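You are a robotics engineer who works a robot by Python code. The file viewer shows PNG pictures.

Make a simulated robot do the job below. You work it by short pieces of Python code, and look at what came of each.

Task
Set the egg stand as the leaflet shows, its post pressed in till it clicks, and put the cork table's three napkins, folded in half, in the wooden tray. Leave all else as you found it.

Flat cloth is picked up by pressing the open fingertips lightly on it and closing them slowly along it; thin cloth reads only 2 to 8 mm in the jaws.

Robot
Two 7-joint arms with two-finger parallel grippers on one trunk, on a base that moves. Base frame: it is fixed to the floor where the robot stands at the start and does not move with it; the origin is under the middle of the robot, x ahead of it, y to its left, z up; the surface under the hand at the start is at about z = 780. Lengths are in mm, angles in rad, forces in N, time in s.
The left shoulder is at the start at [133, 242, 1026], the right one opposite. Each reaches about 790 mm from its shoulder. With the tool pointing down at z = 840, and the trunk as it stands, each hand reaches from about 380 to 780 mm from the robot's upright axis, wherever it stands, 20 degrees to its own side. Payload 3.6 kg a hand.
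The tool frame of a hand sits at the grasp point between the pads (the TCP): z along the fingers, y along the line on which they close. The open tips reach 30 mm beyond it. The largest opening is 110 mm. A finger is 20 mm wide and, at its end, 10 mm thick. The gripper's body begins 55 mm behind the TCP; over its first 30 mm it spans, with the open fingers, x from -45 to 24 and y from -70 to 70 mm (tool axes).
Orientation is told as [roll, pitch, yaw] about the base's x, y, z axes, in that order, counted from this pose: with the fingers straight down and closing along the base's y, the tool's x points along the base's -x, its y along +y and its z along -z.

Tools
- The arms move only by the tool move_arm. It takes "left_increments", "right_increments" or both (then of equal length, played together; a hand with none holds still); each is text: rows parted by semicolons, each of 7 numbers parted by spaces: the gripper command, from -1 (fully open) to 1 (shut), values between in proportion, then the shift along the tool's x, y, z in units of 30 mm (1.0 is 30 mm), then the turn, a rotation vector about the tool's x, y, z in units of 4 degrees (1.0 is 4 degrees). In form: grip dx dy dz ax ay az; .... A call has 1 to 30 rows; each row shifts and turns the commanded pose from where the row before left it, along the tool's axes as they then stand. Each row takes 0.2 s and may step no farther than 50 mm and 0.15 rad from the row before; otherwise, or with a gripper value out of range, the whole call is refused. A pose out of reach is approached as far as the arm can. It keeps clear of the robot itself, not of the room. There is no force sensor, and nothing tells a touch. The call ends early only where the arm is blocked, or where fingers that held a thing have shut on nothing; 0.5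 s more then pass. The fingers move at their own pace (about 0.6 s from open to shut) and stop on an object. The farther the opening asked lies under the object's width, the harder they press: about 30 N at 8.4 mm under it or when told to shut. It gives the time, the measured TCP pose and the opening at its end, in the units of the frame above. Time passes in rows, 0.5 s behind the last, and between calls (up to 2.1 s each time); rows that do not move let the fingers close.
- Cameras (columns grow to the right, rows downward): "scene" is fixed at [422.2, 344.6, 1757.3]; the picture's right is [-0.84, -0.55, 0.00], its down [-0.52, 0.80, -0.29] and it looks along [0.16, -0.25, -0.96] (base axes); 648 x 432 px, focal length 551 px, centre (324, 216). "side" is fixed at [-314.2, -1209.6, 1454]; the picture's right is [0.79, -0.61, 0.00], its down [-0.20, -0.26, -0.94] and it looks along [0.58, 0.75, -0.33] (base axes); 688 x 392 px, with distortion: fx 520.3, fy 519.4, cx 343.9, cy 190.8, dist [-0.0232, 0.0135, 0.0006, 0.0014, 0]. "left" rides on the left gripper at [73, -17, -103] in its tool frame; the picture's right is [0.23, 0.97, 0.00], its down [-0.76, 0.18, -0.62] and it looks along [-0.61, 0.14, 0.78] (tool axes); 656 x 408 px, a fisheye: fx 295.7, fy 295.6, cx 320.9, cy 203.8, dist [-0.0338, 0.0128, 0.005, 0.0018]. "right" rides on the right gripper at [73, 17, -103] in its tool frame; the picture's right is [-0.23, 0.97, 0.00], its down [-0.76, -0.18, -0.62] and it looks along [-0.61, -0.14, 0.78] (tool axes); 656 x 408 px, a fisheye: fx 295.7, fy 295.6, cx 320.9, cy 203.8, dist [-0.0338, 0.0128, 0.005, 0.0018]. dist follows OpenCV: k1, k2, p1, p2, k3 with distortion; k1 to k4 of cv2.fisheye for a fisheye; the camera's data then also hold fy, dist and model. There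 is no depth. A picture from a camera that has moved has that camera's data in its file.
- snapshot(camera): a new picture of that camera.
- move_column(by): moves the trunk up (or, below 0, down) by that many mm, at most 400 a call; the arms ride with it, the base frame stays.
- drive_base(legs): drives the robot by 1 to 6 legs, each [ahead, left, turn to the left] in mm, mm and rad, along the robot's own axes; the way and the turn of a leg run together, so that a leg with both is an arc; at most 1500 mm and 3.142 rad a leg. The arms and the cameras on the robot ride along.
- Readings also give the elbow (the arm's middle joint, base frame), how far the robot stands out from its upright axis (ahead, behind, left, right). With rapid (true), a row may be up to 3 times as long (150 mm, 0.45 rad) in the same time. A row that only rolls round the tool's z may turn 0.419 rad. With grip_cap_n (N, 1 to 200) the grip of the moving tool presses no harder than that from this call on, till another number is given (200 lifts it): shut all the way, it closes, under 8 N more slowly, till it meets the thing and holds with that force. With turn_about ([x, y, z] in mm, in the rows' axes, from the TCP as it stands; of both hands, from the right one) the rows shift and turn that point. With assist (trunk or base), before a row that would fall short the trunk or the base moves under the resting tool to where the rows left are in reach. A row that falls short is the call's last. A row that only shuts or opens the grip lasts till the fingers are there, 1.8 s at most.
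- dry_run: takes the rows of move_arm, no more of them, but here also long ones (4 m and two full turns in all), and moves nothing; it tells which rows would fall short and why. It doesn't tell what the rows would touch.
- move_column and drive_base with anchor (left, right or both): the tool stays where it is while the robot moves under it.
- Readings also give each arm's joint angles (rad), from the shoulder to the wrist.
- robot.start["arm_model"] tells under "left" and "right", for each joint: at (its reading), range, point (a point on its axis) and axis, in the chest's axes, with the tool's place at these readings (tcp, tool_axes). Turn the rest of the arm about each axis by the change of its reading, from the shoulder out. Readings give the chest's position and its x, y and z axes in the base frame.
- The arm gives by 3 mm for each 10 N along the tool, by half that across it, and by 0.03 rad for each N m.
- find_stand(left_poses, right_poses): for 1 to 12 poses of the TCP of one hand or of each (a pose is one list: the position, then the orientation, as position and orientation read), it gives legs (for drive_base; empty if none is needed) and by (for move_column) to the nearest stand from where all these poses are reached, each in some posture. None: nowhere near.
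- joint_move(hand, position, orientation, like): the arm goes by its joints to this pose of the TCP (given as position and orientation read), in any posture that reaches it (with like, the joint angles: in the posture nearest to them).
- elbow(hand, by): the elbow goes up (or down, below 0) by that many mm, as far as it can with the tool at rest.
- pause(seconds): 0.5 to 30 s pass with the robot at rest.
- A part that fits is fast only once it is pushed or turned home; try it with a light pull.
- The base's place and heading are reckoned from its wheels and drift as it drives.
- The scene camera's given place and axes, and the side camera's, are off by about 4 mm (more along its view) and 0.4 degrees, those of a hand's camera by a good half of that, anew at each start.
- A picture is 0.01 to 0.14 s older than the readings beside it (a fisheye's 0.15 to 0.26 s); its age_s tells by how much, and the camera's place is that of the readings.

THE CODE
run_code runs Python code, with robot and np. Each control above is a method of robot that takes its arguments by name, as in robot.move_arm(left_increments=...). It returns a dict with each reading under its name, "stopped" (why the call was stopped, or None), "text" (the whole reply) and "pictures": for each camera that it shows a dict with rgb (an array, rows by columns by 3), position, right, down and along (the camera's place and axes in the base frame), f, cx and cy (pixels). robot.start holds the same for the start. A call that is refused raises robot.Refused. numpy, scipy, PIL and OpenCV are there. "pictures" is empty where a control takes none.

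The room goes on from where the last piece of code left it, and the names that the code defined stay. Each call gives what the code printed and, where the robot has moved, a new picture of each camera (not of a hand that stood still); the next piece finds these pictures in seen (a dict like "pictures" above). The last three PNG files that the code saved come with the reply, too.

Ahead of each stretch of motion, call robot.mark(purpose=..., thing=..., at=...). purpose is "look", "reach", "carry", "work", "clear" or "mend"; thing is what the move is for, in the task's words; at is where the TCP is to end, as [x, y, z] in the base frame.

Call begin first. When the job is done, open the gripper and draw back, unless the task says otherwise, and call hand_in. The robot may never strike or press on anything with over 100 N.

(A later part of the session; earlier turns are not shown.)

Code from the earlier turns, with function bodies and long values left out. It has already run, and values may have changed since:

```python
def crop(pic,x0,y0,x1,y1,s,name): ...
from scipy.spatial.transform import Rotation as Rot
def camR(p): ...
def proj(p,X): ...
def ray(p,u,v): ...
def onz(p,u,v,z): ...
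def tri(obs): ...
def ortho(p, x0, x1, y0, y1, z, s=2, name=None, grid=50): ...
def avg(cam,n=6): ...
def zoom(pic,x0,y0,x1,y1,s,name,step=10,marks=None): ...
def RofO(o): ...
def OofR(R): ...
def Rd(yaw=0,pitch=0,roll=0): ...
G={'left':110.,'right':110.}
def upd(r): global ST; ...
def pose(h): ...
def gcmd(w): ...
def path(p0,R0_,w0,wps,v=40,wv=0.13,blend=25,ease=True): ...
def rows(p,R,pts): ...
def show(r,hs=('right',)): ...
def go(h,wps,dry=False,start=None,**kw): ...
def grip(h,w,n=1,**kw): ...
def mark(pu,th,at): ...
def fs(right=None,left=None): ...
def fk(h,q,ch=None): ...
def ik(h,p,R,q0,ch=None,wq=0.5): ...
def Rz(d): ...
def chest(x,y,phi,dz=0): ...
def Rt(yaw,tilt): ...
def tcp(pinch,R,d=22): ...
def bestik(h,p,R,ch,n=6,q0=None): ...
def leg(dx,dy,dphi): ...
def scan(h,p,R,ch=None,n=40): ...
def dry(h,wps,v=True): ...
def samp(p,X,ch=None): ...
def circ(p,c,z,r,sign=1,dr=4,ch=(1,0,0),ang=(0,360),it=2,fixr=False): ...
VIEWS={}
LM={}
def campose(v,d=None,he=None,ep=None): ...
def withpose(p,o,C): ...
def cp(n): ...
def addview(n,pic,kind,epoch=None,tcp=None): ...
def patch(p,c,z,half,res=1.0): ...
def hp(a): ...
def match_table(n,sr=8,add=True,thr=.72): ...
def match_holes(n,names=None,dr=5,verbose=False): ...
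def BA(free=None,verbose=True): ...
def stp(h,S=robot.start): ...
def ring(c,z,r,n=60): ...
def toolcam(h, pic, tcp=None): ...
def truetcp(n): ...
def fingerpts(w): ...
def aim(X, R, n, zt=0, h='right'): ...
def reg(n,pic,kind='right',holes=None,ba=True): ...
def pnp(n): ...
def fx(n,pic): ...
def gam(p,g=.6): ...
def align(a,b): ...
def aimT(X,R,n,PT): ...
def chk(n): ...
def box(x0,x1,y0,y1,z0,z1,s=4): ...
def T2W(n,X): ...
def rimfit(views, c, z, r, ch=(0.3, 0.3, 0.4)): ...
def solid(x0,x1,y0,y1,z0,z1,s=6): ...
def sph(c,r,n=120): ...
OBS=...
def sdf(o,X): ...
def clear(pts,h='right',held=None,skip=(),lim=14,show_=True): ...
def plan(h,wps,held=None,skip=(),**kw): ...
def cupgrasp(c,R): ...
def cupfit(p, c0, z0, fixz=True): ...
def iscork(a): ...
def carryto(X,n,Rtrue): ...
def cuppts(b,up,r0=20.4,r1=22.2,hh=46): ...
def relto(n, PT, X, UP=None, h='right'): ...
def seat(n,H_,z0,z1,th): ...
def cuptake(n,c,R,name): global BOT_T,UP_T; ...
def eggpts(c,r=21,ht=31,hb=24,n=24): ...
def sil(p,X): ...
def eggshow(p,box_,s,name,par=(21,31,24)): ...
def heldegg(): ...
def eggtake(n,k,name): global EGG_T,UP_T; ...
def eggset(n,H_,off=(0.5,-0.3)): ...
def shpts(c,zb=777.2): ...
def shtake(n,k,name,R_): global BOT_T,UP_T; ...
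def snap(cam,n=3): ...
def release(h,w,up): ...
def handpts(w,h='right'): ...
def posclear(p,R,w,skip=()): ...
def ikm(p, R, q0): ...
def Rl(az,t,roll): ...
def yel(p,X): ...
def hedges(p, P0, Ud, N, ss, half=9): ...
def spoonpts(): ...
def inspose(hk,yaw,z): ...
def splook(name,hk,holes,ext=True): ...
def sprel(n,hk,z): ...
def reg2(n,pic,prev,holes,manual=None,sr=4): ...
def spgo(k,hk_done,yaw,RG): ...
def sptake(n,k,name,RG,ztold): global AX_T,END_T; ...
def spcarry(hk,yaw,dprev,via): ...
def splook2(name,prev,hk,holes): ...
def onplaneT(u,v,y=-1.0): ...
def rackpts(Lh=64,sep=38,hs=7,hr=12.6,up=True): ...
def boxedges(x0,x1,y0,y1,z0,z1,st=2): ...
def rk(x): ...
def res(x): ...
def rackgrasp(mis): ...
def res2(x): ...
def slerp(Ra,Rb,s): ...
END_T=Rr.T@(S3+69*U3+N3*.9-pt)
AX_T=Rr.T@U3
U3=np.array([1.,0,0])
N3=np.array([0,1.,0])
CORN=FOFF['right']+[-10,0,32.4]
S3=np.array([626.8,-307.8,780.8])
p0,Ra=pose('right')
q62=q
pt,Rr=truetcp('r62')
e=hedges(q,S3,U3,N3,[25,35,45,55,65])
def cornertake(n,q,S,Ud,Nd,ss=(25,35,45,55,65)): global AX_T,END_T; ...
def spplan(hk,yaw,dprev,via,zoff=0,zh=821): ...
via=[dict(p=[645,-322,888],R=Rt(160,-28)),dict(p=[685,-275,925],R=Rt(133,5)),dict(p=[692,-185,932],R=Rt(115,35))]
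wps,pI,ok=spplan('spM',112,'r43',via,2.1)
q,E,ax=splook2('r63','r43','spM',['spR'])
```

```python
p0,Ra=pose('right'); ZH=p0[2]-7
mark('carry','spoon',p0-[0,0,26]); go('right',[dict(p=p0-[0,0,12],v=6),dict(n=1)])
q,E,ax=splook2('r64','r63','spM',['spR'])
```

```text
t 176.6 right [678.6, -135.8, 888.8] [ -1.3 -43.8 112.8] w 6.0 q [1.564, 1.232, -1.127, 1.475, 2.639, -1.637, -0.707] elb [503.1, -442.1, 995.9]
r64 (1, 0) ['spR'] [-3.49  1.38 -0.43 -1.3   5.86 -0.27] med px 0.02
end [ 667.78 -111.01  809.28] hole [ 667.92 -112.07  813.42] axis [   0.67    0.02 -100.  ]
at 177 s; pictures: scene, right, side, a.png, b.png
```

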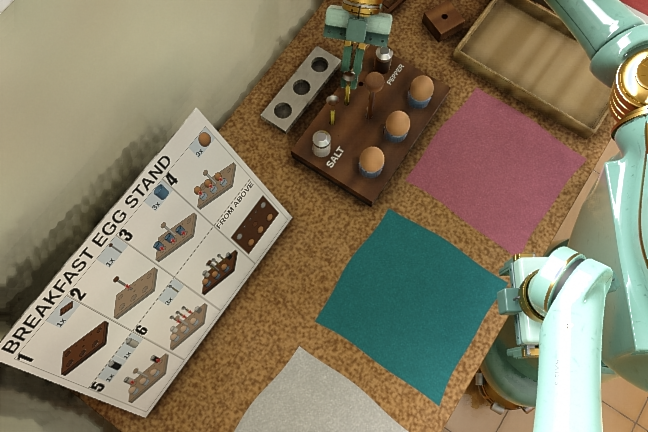

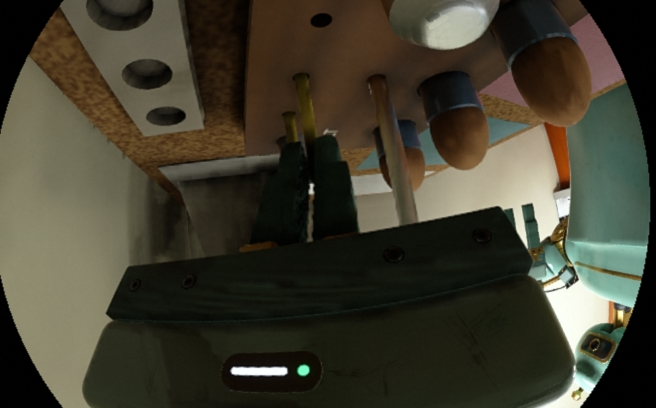

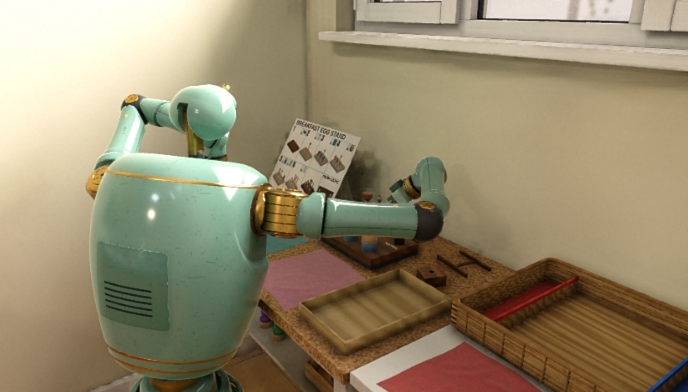

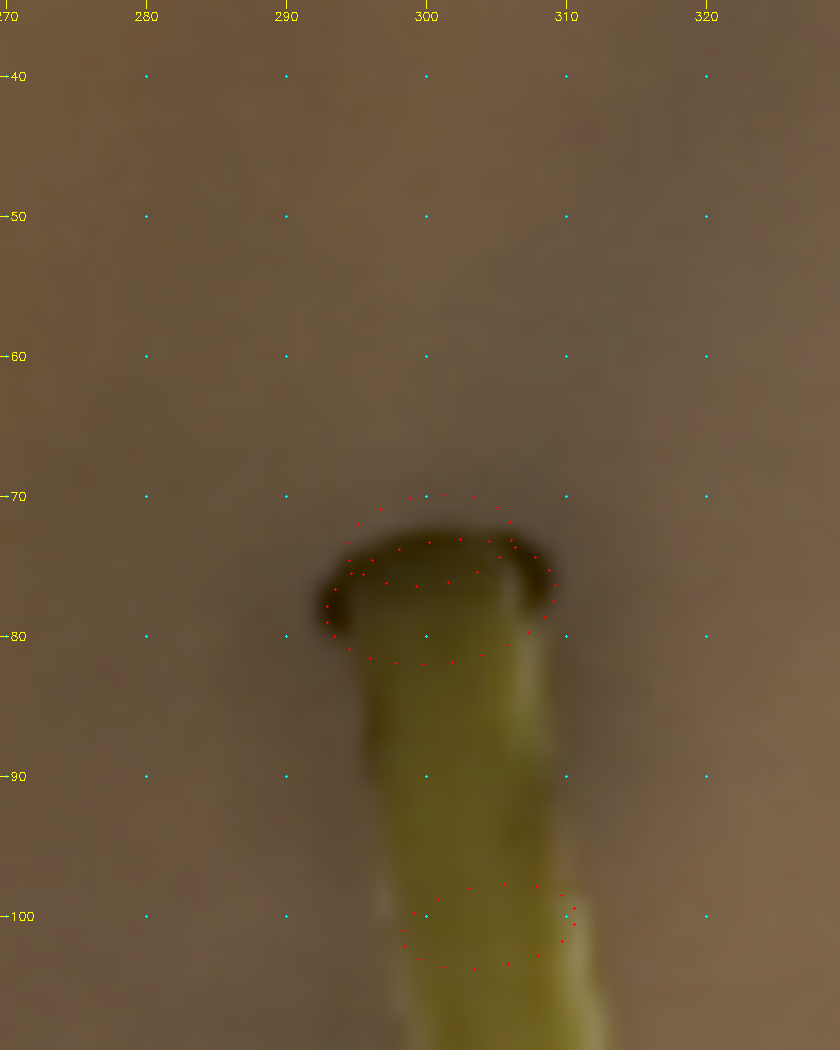

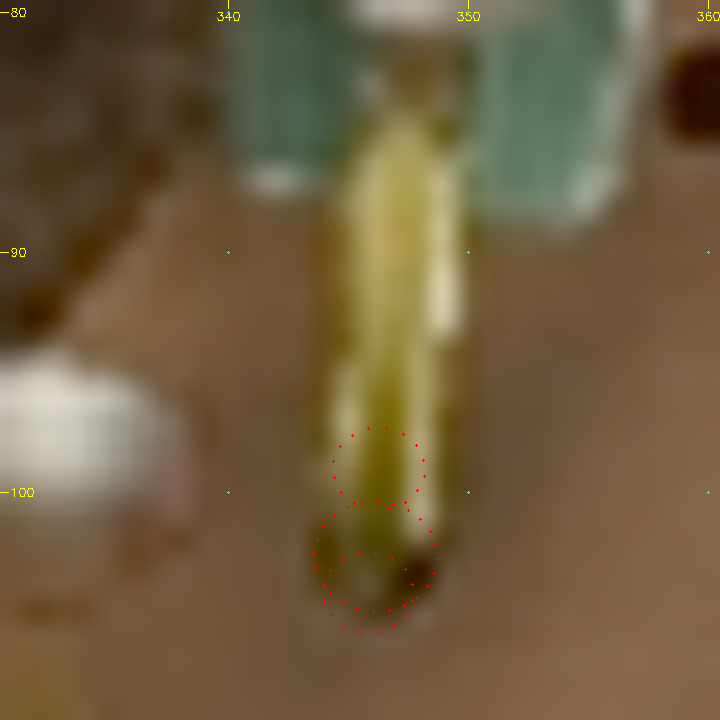

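```python
p0,Ra=pose('right')
go('right',[dict(p=p0+[-.3,0,-15],v=7),dict(n=1)])
q,E,ax=splook2('r65','r64','spM',['spR'])
```

```text
t 177.8 right [677.7, -135.5, 873.8] [ -1.4 -43.7 112.8] w 6.0 q [1.527, 1.234, -1.127, 1.48, 2.618, -1.597, -0.745] elb [502.1, -443.1, 992.0]
r65 (0, 0) ['spR'] [-2.22 -0.17  0.75 -0.22  1.01 -0.41] med px 0.00
end [ 668.62 -112.22  795.43] hole [ 667.92 -112.07  813.42] axis [  1.26   0.06 -99.99]
at 178 s; pictures: scene, right, side, a.png, b.png
```

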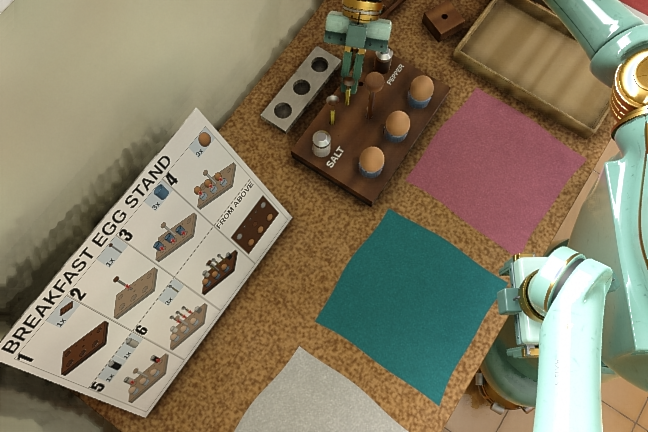

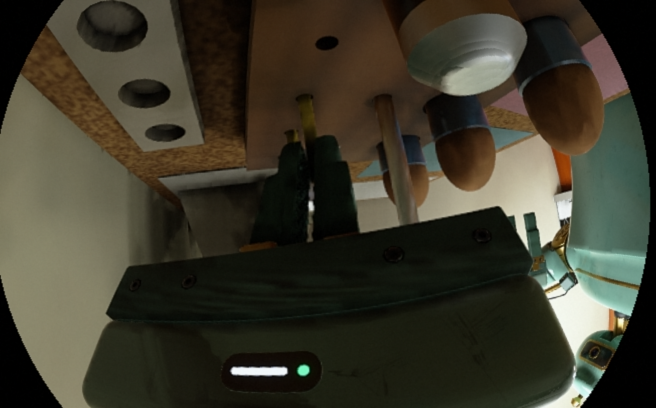

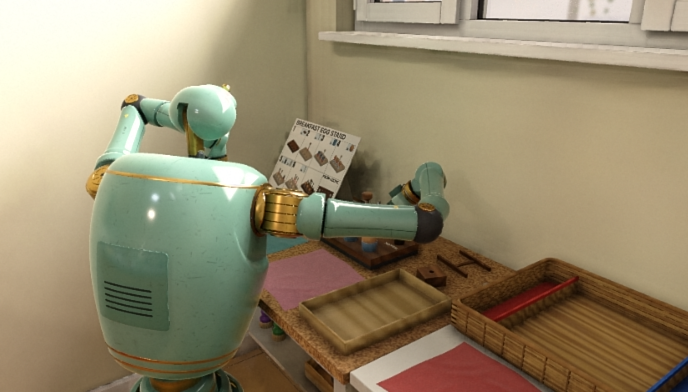

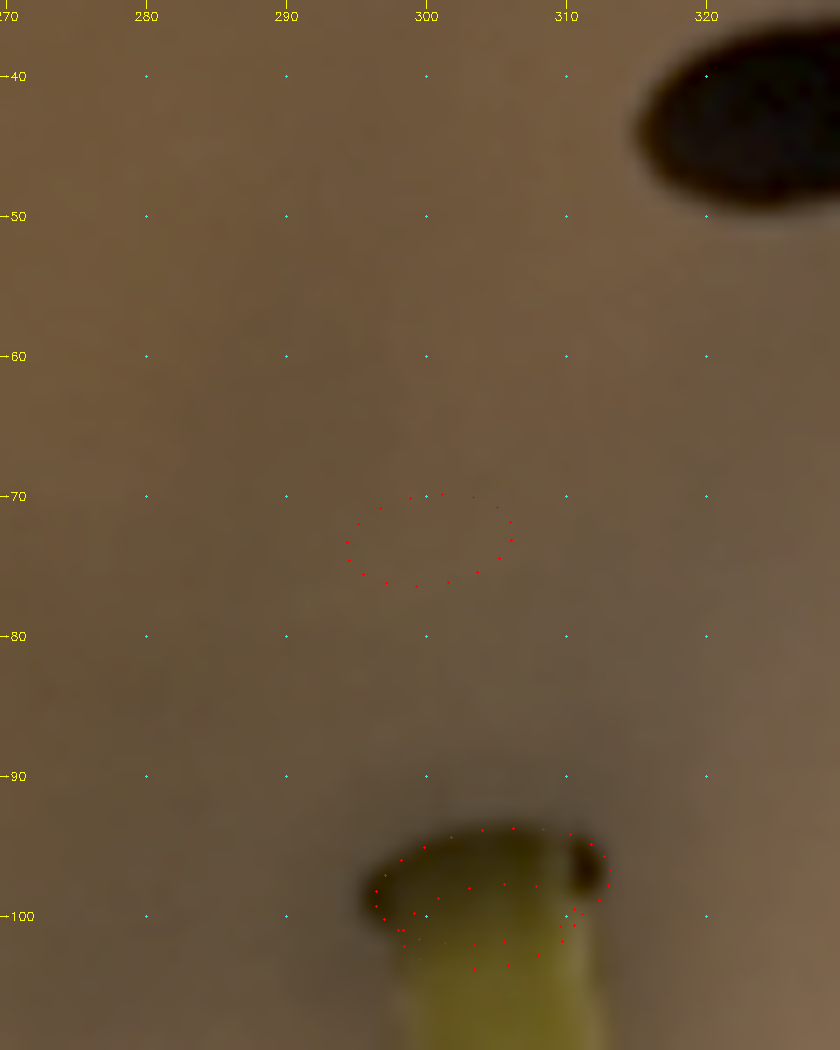

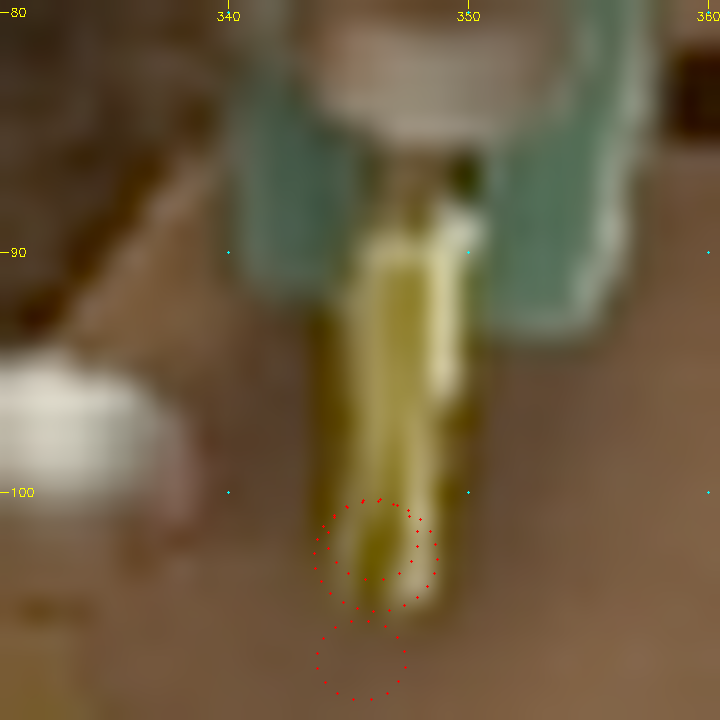

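```python
SPM_OK=dict(p=pose('right')[0].copy(),R=pose('right')[1].copy(),END=END_T.copy(),AX=AX_T.copy())
OBS['spoonspM']=('c',668,-112,13,868,914)
S2=np.array([735.7,-500.7,780.8]); a2=-4.9; U2=Rz(a2)@[1,0,0]; N2=Rz(a2)@[0,1,0]
RG2=Rl(a2,45,180)
ph,Rh=aimT(S2+8.5*U2+[0,0,8],RG2,'r61',CORN); print(ph)
p0,Ra=pose('right'); back=Rz(112)@[-1,0,0]
wps=[dict(p=p0+22*back+[0,0,16],w=24,v=16),dict(p=[700,-215,915],R=Rt(118,32),w=24),dict(p=[715,-330,905],R=Rt(140,0)),dict(p=[722,-450,870],R=Rt(163,-33)),dict(p=ph+[0,0,16],R=Rh,w=22),dict(p=ph,v=14),dict(n=1.5)]
G['right']=22
ok=plan('right',wps,v=42,wv=.14)
G['right']=0
```

```text
[ 730.74 -499.05  821.3 ]
clear: {('finger', 'spoonspM'): (0.7, 0.0), ('finger', 'pepperin'): (13.6, 3.0), ('finger', 'spoon2'): (3.0, 18.0), ('finger', 'table'): (13.8, 18.0)}
20 every row is in reach
at 178 s; pictures: scene, side
```

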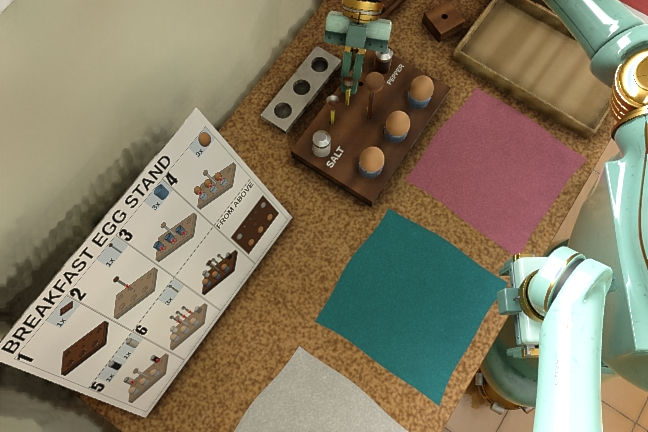

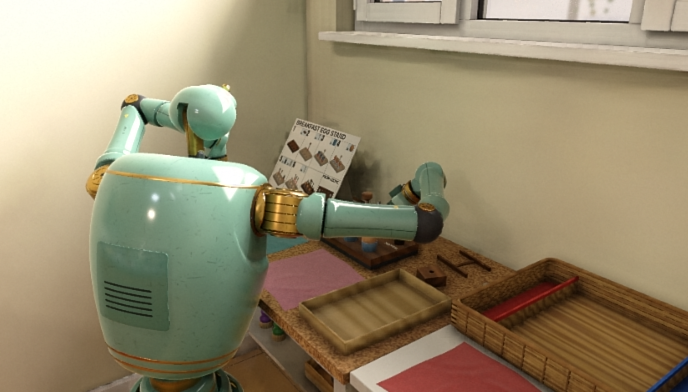

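```python
mark('clear','spoon',wps[0]['p']); release('right',22,0)
mark('reach','spoon',ph-[0,0,11]); go('right',wps,v=42,wv=.14)
q=reg2('r66',snap('right',3),'r61',[],sr=7); q66=q; pt,Rr=truetcp('r66'); print(pt+Rr@CORN)
ortho(gam(q),675,830,-545,-460,780.8,6,'a.png',10)
e=hedges(q,S2,U2,N2,[5,15,25,35,45,55,65]); print(e[:,1:].T)
s2=fx('scene',snap('scene',3)); zoom(gam(s2),280,30,450,210,6,'b.png',20)
```

```text
t 178.4 right [677.4, -135.9, 874.0] [ -1.3 -43.7 112.8] w 21.9 q [1.527, 1.236, -1.127, 1.482, 2.62, -1.599, -0.744] elb [502.0, -444.0, 991.9]
t 182.6 right [730.2, -499.0, 819.8] [  0.1  45.4 175.5] w 21.9 q [1.583, 1.948, -1.623, 1.792, 1.126, -0.682, -2.032] elb [336.2, -570.9, 1053.0]
r66 (33, 0) [] [-2.16 -1.73 -4.41 10.62 10.55 -5.04] med px 0.12
[ 745.48 -500.97  786.75]
[[ 0.1   0.35 -0.    0.05  0.35  0.15  0.4 ]
 [ 6.    7.1   6.6   6.9   6.9   6.9   7.2 ]]
at 183 s; pictures: scene, right, side, a.png, b.png
```

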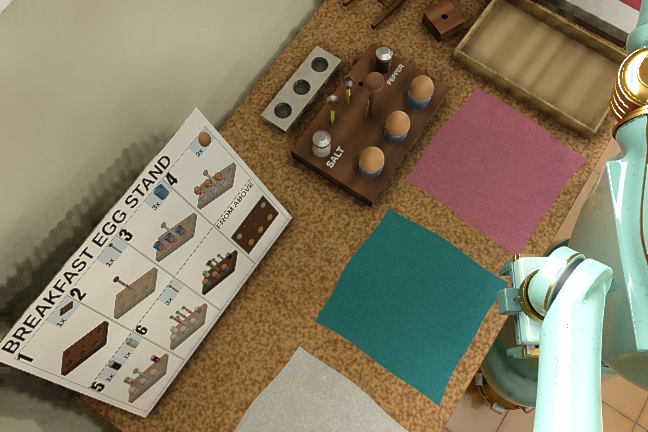

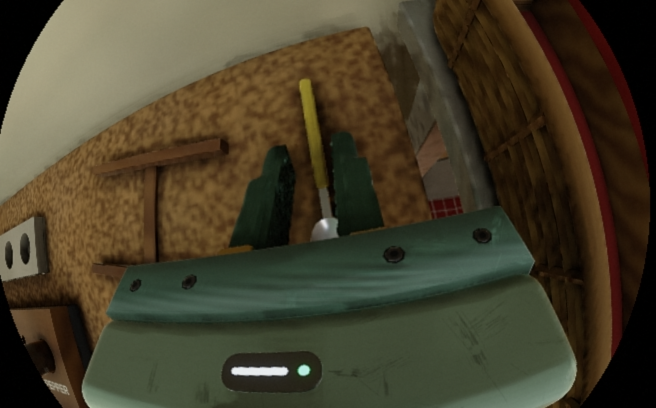

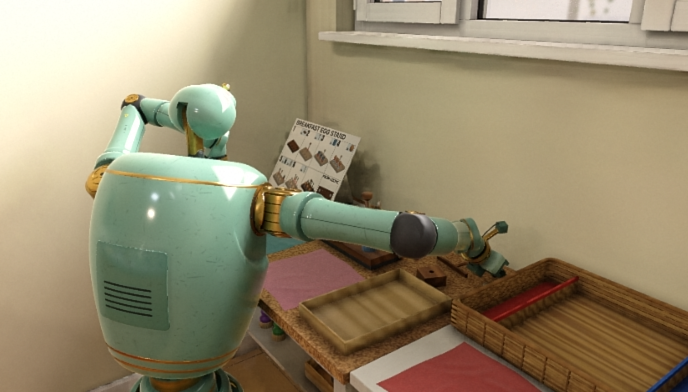

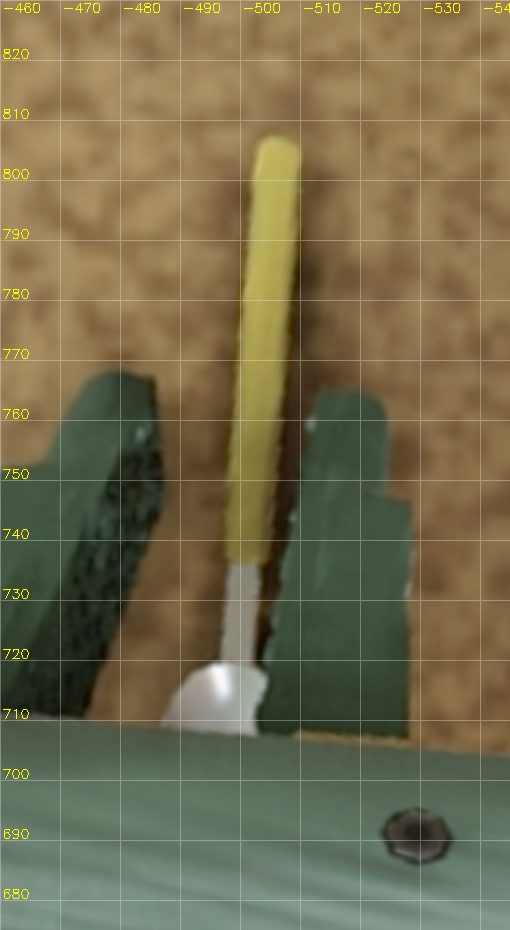

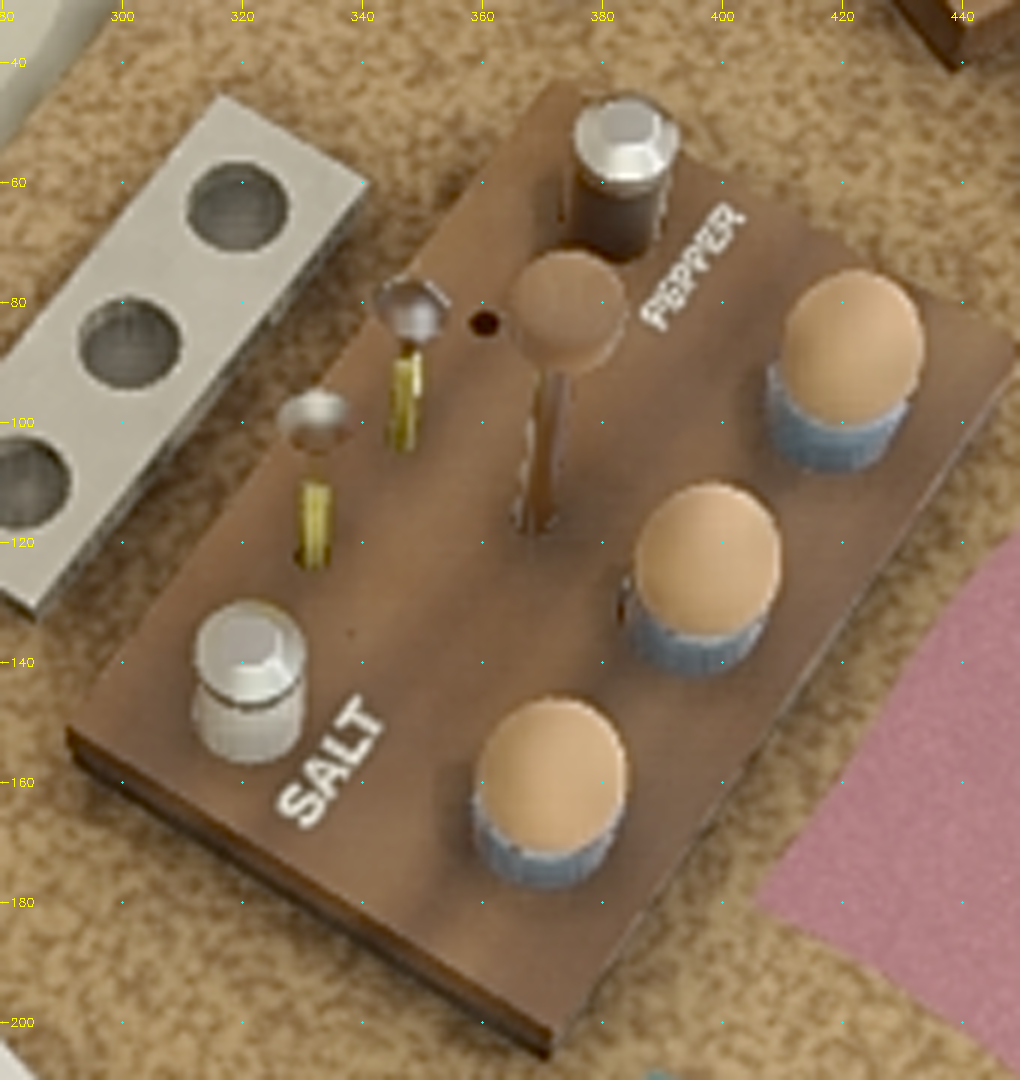

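```python
for yaw in (100,110,120,128):
    R=Rt(yaw,45); R=align(R@AX_T,np.array([0,0,-1.]))@R; H_=LM['spR'][0]; pt_=np.array([H_[0],H_[1],794.4])-R@END_T
    out=[]
    for w in (7,16,22):
        D=handpts(w); out.append({k+'/'+o:round(float(sdf(OBS[o],(X_+[2.2,-1,0]*np.array(k=='finger'))@R.T+pt_).min()),1) for k,X_ in D.items() for o in('pepperin','wall','knob') if sdf(OBS[o],X_@R.T+pt_).min()<20})
    print(yaw,out,ikm(pt_,R,np.array([1.527,1.236,-1.127,1.482,2.62,-1.599,-0.744]))[1:])
S2=np.array([736.3,-500.7,780.8])
p1,R1=aimT(np.r_[(S2+7.8*U2+.15*N2)[:2],777.0],RG2,'r66',CORN); print(p1)
mark('reach','spoon',p1); go('right',[dict(p=p1,R=R1,w=19,v=7)]); grip('right',0)
q=reg2('r67',snap('right',3),'r66',[]); q67=q; pt,Rr=truetcp('r67'); print(pt+Rr@CORN)
cornertake('r67',q67,S2,U2,N2)
```

```text
100 [{'finger/pepperin': -0.1}, {'finger/pepperin': -0.7}, {'finger/pepperin': -0.6}] (np.float64(0.004683644274754894), np.float64(0.3599706155357083))
110 [{'finger/pepperin': 0.7}, {'finger/pepperin': -1.2}, {'finger/pepperin': -1.2}] (np.float64(0.01747268591186792), np.float64(0.3060652913459112))
120 [{'finger/pepperin': 5.0}, {'finger/pepperin': 0.6}, {'finger/pepperin': -1.2}] (np.float64(0.010942620571100964), np.float64(0.1928122738702127))
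128 [{'finger/pepperin': 9.8}, {'finger/pepperin': 5.3}, {'finger/pepperin': 2.3}] (np.float64(0.010430891033732364), np.float64(0.07616847655584946))
[ 728.69 -498.99  809.98]
t 183.6 right [729.3, -498.5, 811.3] [  0.7  45.9 175.9] w 19.1 q [1.627, 1.943, -1.679, 1.794, 1.066, -0.677, -1.997] elb [336.0, -571.0, 1047.1]
t 184.2 right [728.6, -498.6, 811.2] [  0.8  46.1 176.1] w 6.0 q [1.628, 1.944, -1.682, 1.798, 1.058, -0.674, -1.991] elb [334.9, -571.0, 1047.0]
r67 (32, 0) [] [-1.87 -1.81 -5.25  9.69 12.25 -6.34] med px 0.12
[ 744.47 -500.95  777.5 ]
[37.99 -1.77 73.87] [70.24  0.23 71.18] 0.29591822914221666
at 184 s; pictures: scene, right, side, c.png
```

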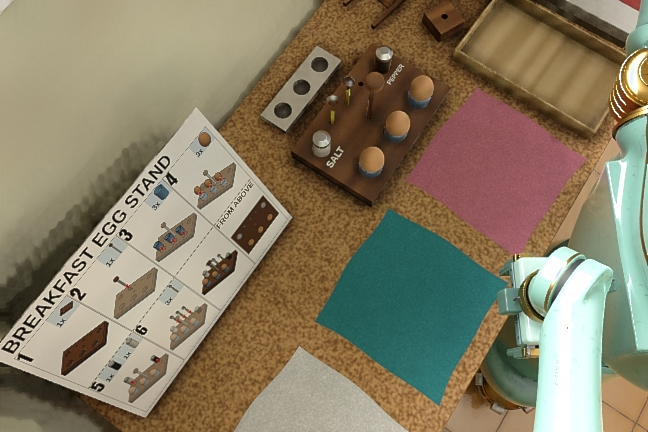

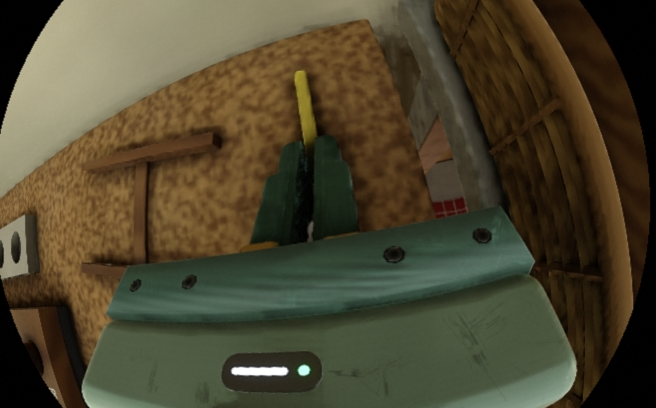

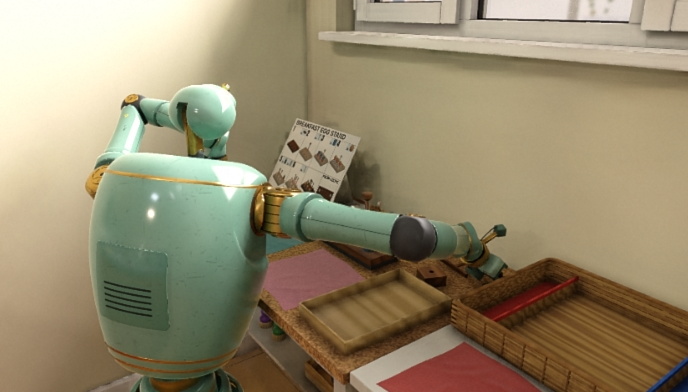

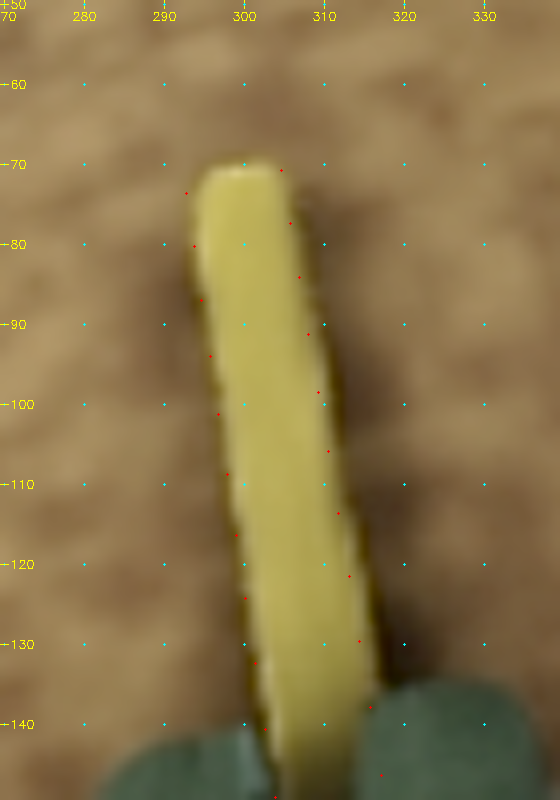

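```python
END_T=END_T+[0,.4,0]
d43=VIEWS['r43']['d']; Rtrue=Rot.from_rotvec(d43[3:]/1000).as_matrix()@SPM_OK['R']
deff=np.r_[LM['spM'][0][:2],794.8]-(SPM_OK['p']+Rtrue@SPM_OK['END']); print(deff)
VIEWS['eff']=dict(VIEWS['r65']); VIEWS['eff']['d']=np.r_[deff,d43[3:]]
OBS.pop('spoon2',None)
via=[dict(p=[722,-455,890],R=Rt(160,-28)),dict(p=[712,-350,925],R=Rt(138,5)),dict(p=[700,-250,935],R=Rt(122,35))]
wps,pI,ok=spplan('spR',118,'eff',via,1.2,zh=820)
VIEWS.pop('eff')
if ok:
    mark('carry','spoon',pI); r=go('right',wps,v=36,wv=.13)
    q,E,ax=splook2('r68','r63','spR',[])
```

```text
[-1.59  0.03  0.01]
[ 678.8  -184.91  900.45]
clear: {('finger', 'table'): (10.2, 0.0), ('held', 'table'): (10.0, 0.0), ('held', 'pepperin'): (13.9, 16.0), ('held', 'stand'): (7.6, 21.0)}
22 every row is in reach
t 188.9 right [681.2, -184.4, 899.0] [ -1.2 -44.6 118.2] w 6.2 q [1.45, 1.26, -0.949, 1.381, 2.773, -1.897, -0.737] elb [494.9, -453.0, 992.0]
r68 (2, 0) [] [-3.07  0.26 -0.99  0.55  3.71  2.13] med px 0.13
end [ 668.62 -160.85  818.84] hole [ 666.92 -162.21  813.41] axis [   0.73    0.67 -100.  ]
at 189 s; pictures: scene, right, side, a.png, b.png
```

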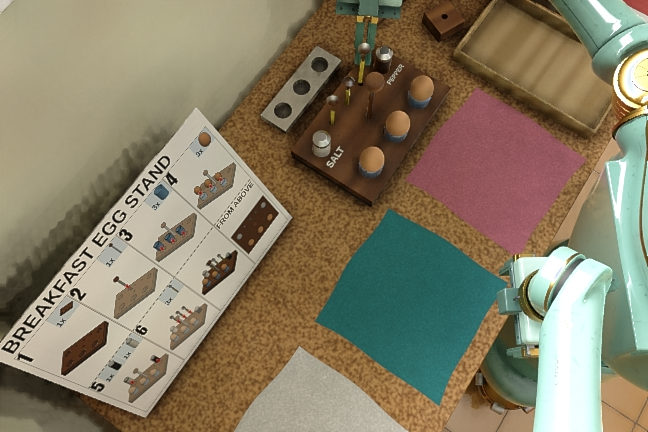

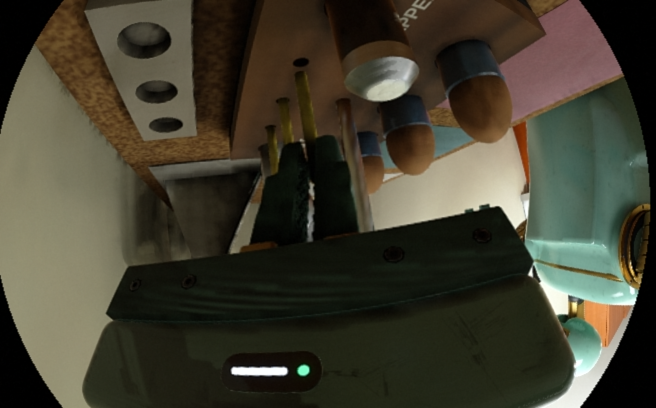

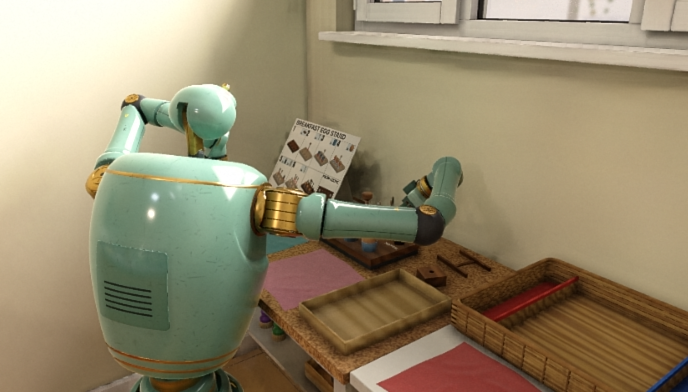

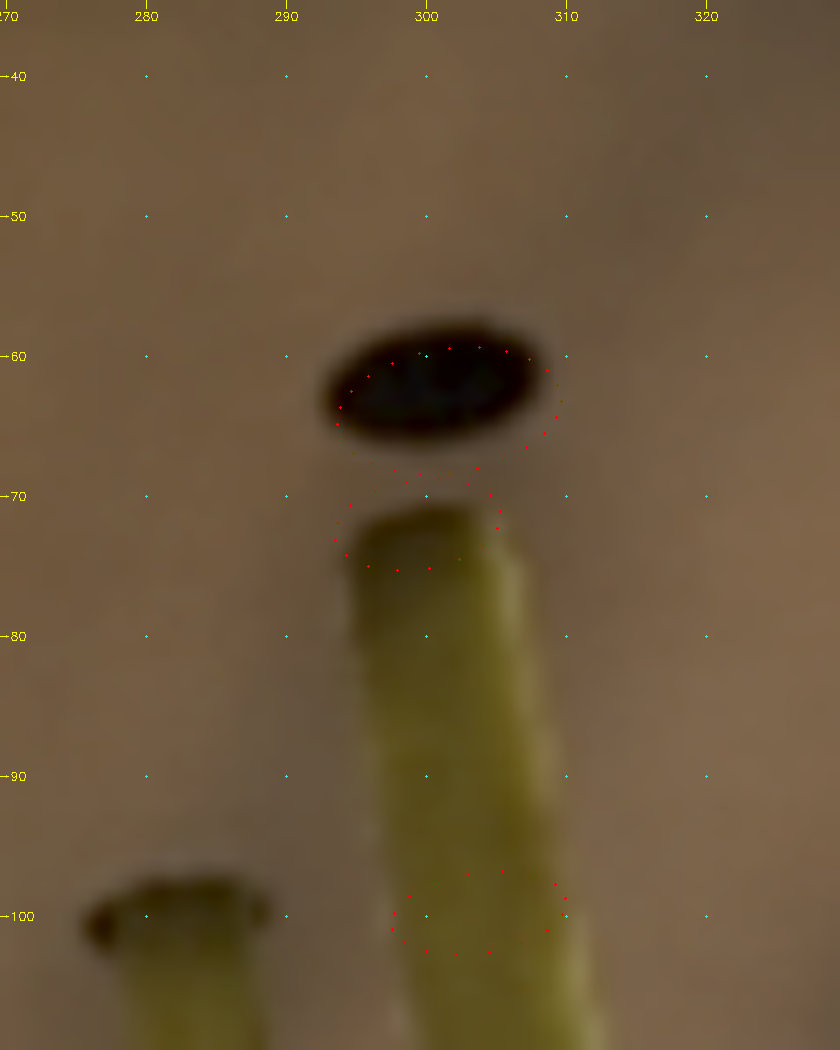

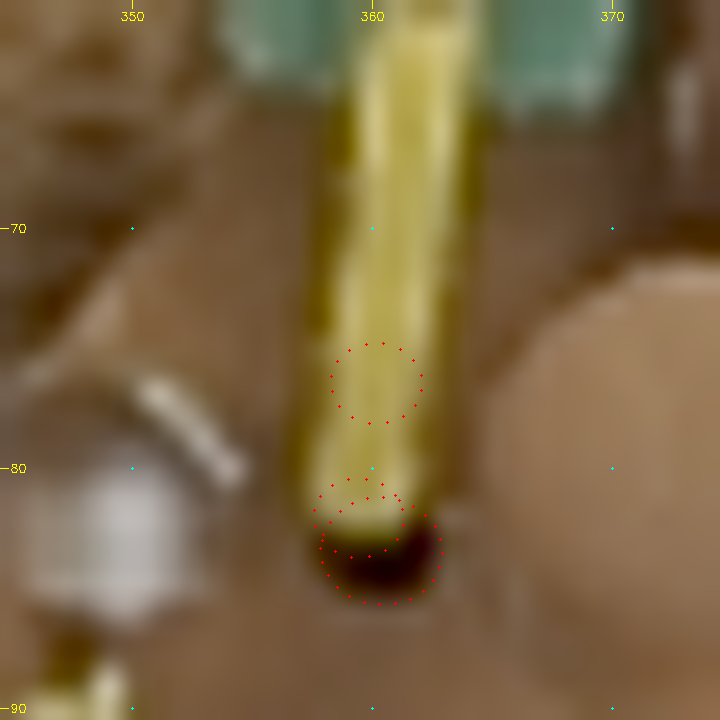

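```python
p0,Ra=pose('right'); sh=1.5*Ra[:,1]*[1,1,0]; print(sh)
mark('carry','spoon',p0+sh-[0,0,24]); go('right',[dict(p=p0+sh-[0,0,3],v=3),dict(p=p0+sh-[0,0,12.5],v=6),dict(n=1)])
q,E,ax=splook2('r69','r68','spR',[])
```

```text
[-1.33 -0.69 -0.  ]
t 190.0 right [679.8, -186.2, 891.5] [ -1.7 -45.  118.4] w 6.2 q [1.419, 1.269, -0.944, 1.386, 2.766, -1.868, -0.773] elb [493.2, -455.0, 990.2]
r69 (2, 0) [] [-2.89  0.51 -1.26  0.18  3.71  2.08] med px 0.07
end [ 667.68 -161.74  811.22] hole [ 666.92 -162.21  813.41] axis [  1.01   1.46 -99.98]
at 190 s; pictures: scene, right, side, a.png, b.png
```

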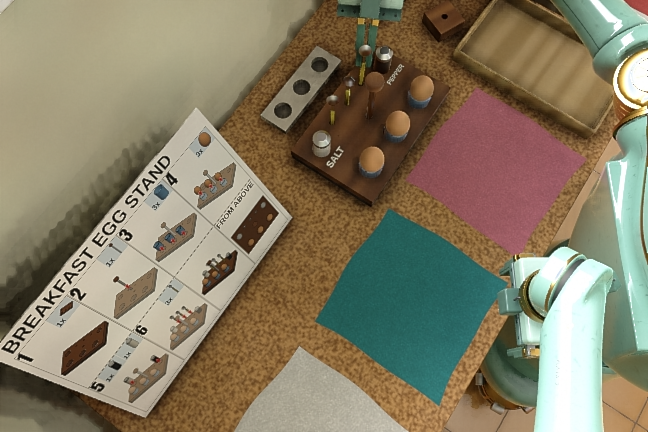

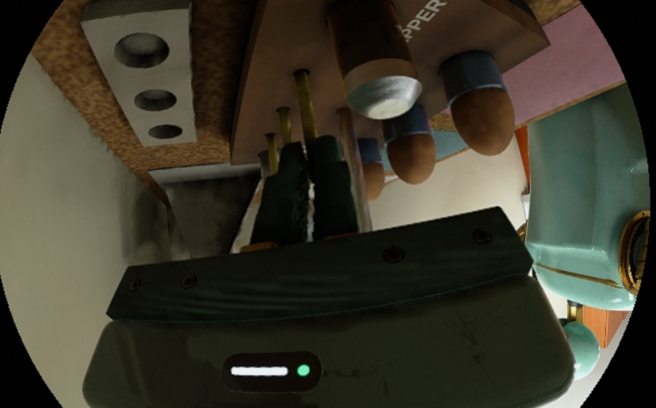

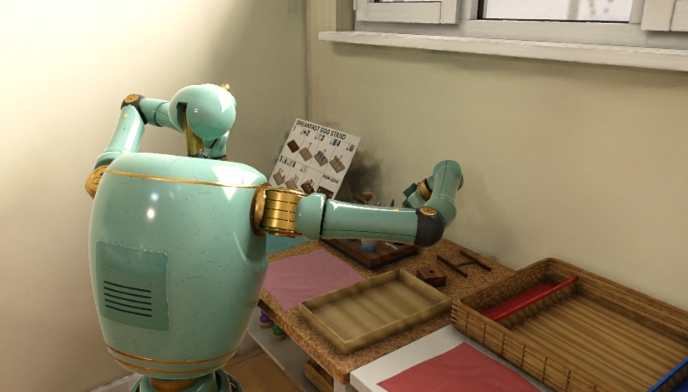

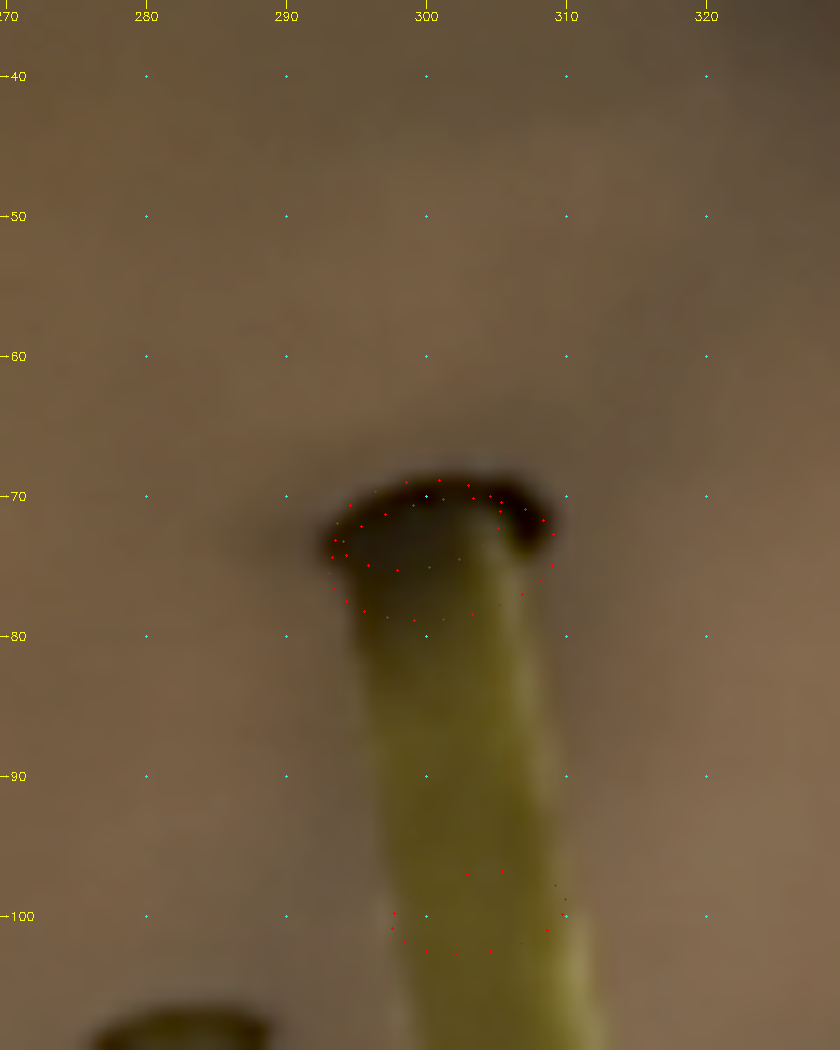

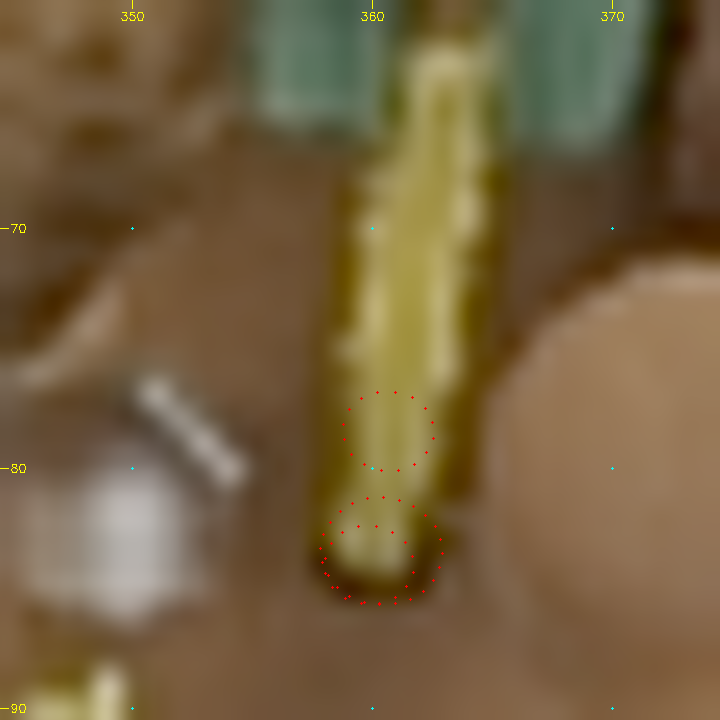

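```python
p0,Ra=pose('right'); sh=1.0*Ra[:,1]*[1,1,0]
mark('mend','spoon',p0+sh+[0,0,1]); go('right',[dict(p=p0+[0,0,6.2],v=7),dict(p=p0+sh+[0,0,6.2],n=1),dict(n=1)],ease=False)
q,E,ax=splook2('r70','r69','spR',[])
```

```text
t 190.9 right [678.6, -185.8, 892.5] [ -1.2 -44.5 118.2] w 6.2 q [1.426, 1.271, -0.944, 1.396, 2.765, -1.876, -0.756] elb [492.9, -456.2, 991.0]
r70 (2, 0) [] [-2.52  0.3  -0.98  0.4   3.13  1.66] med px 0.08
end [ 666.71 -162.35  812.28] hole [ 666.92 -162.21  813.41] axis [  0.89   0.48 -99.99]
at 191 s; pictures: scene, side, a.png, b.png
```

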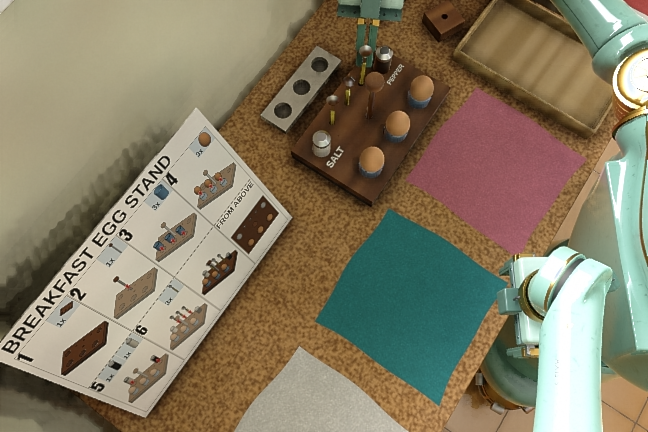

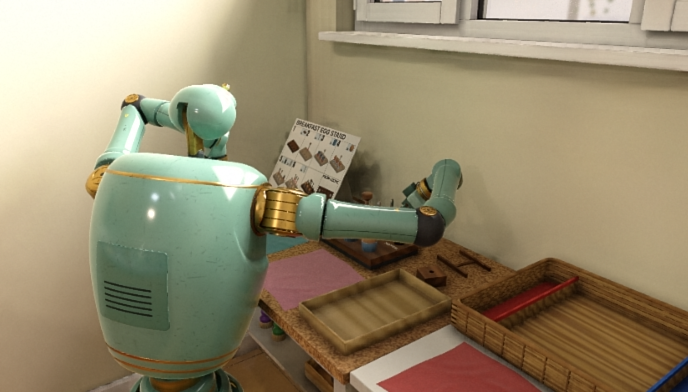

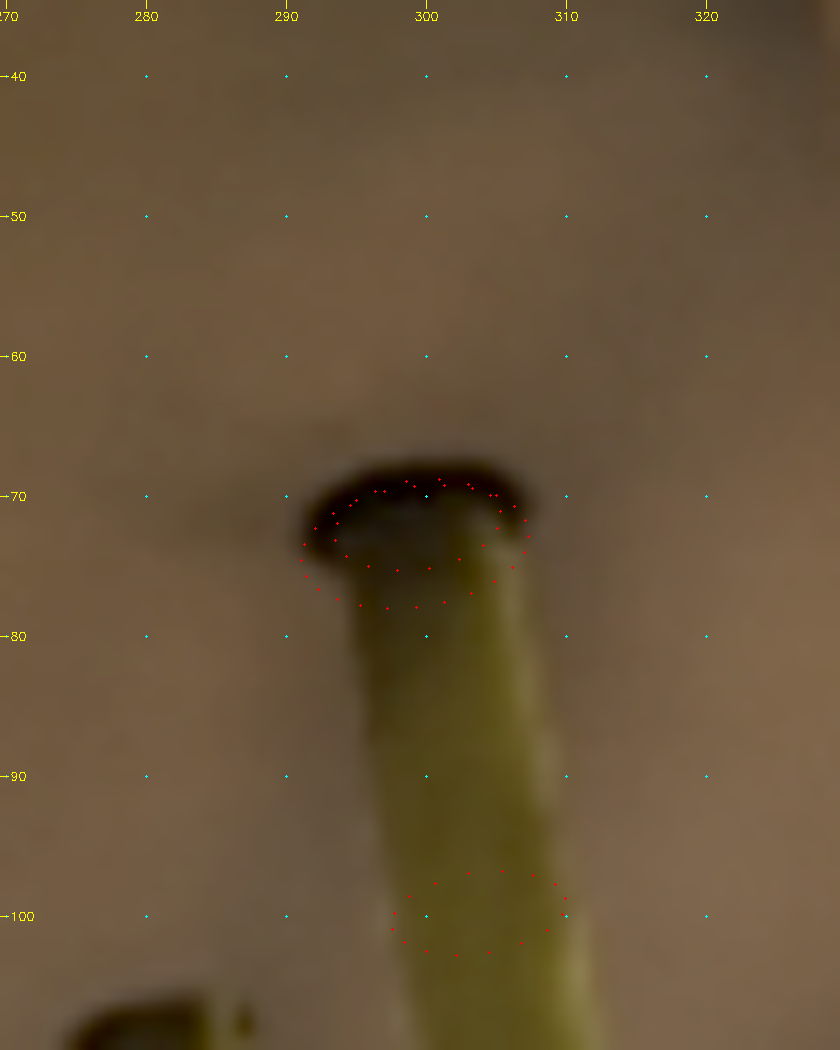

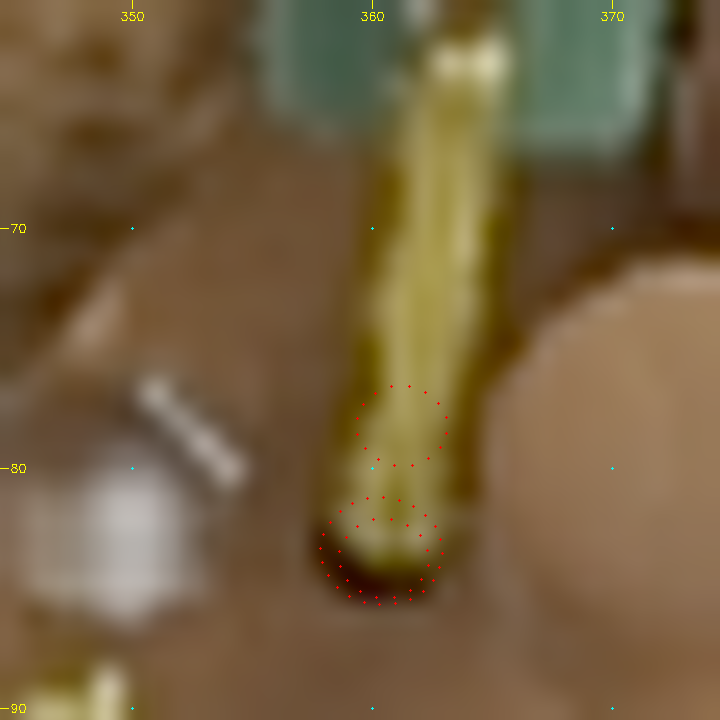

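```python
p0,Ra=pose('right')
mark('carry','spoon',p0-[0,0,18]); go('right',[dict(p=p0-[0,0,6],v=4)])
p1,_=pose('right'); print(p1-p0)
if p1[2]-p0[2]<-5:
    go('right',[dict(p=p1-[0,0,11.5],v=6),dict(n=1)]); print(pose('right')[0]-p0)
q,E,ax=splook2('r71','r70','spR',[])
```

```text
t 191.8 right [679.1, -186.5, 891.9] [ -1.8 -44.8 118.5] w 6.2 q [1.415, 1.272, -0.941, 1.395, 2.763, -1.864, -0.771] elb [492.1, -456.0, 990.0]
[ 0.5 -0.7 -0.6]
r71 (2, 0) [] [-3.28  0.42 -1.55  0.24  4.35  2.08] med px 0.08
end [ 666.7  -162.32  811.27] hole [ 666.92 -162.21  813.41] axis [  1.15   1.24 -99.99]
at 192 s; pictures: scene, side, a.png, b.png
```

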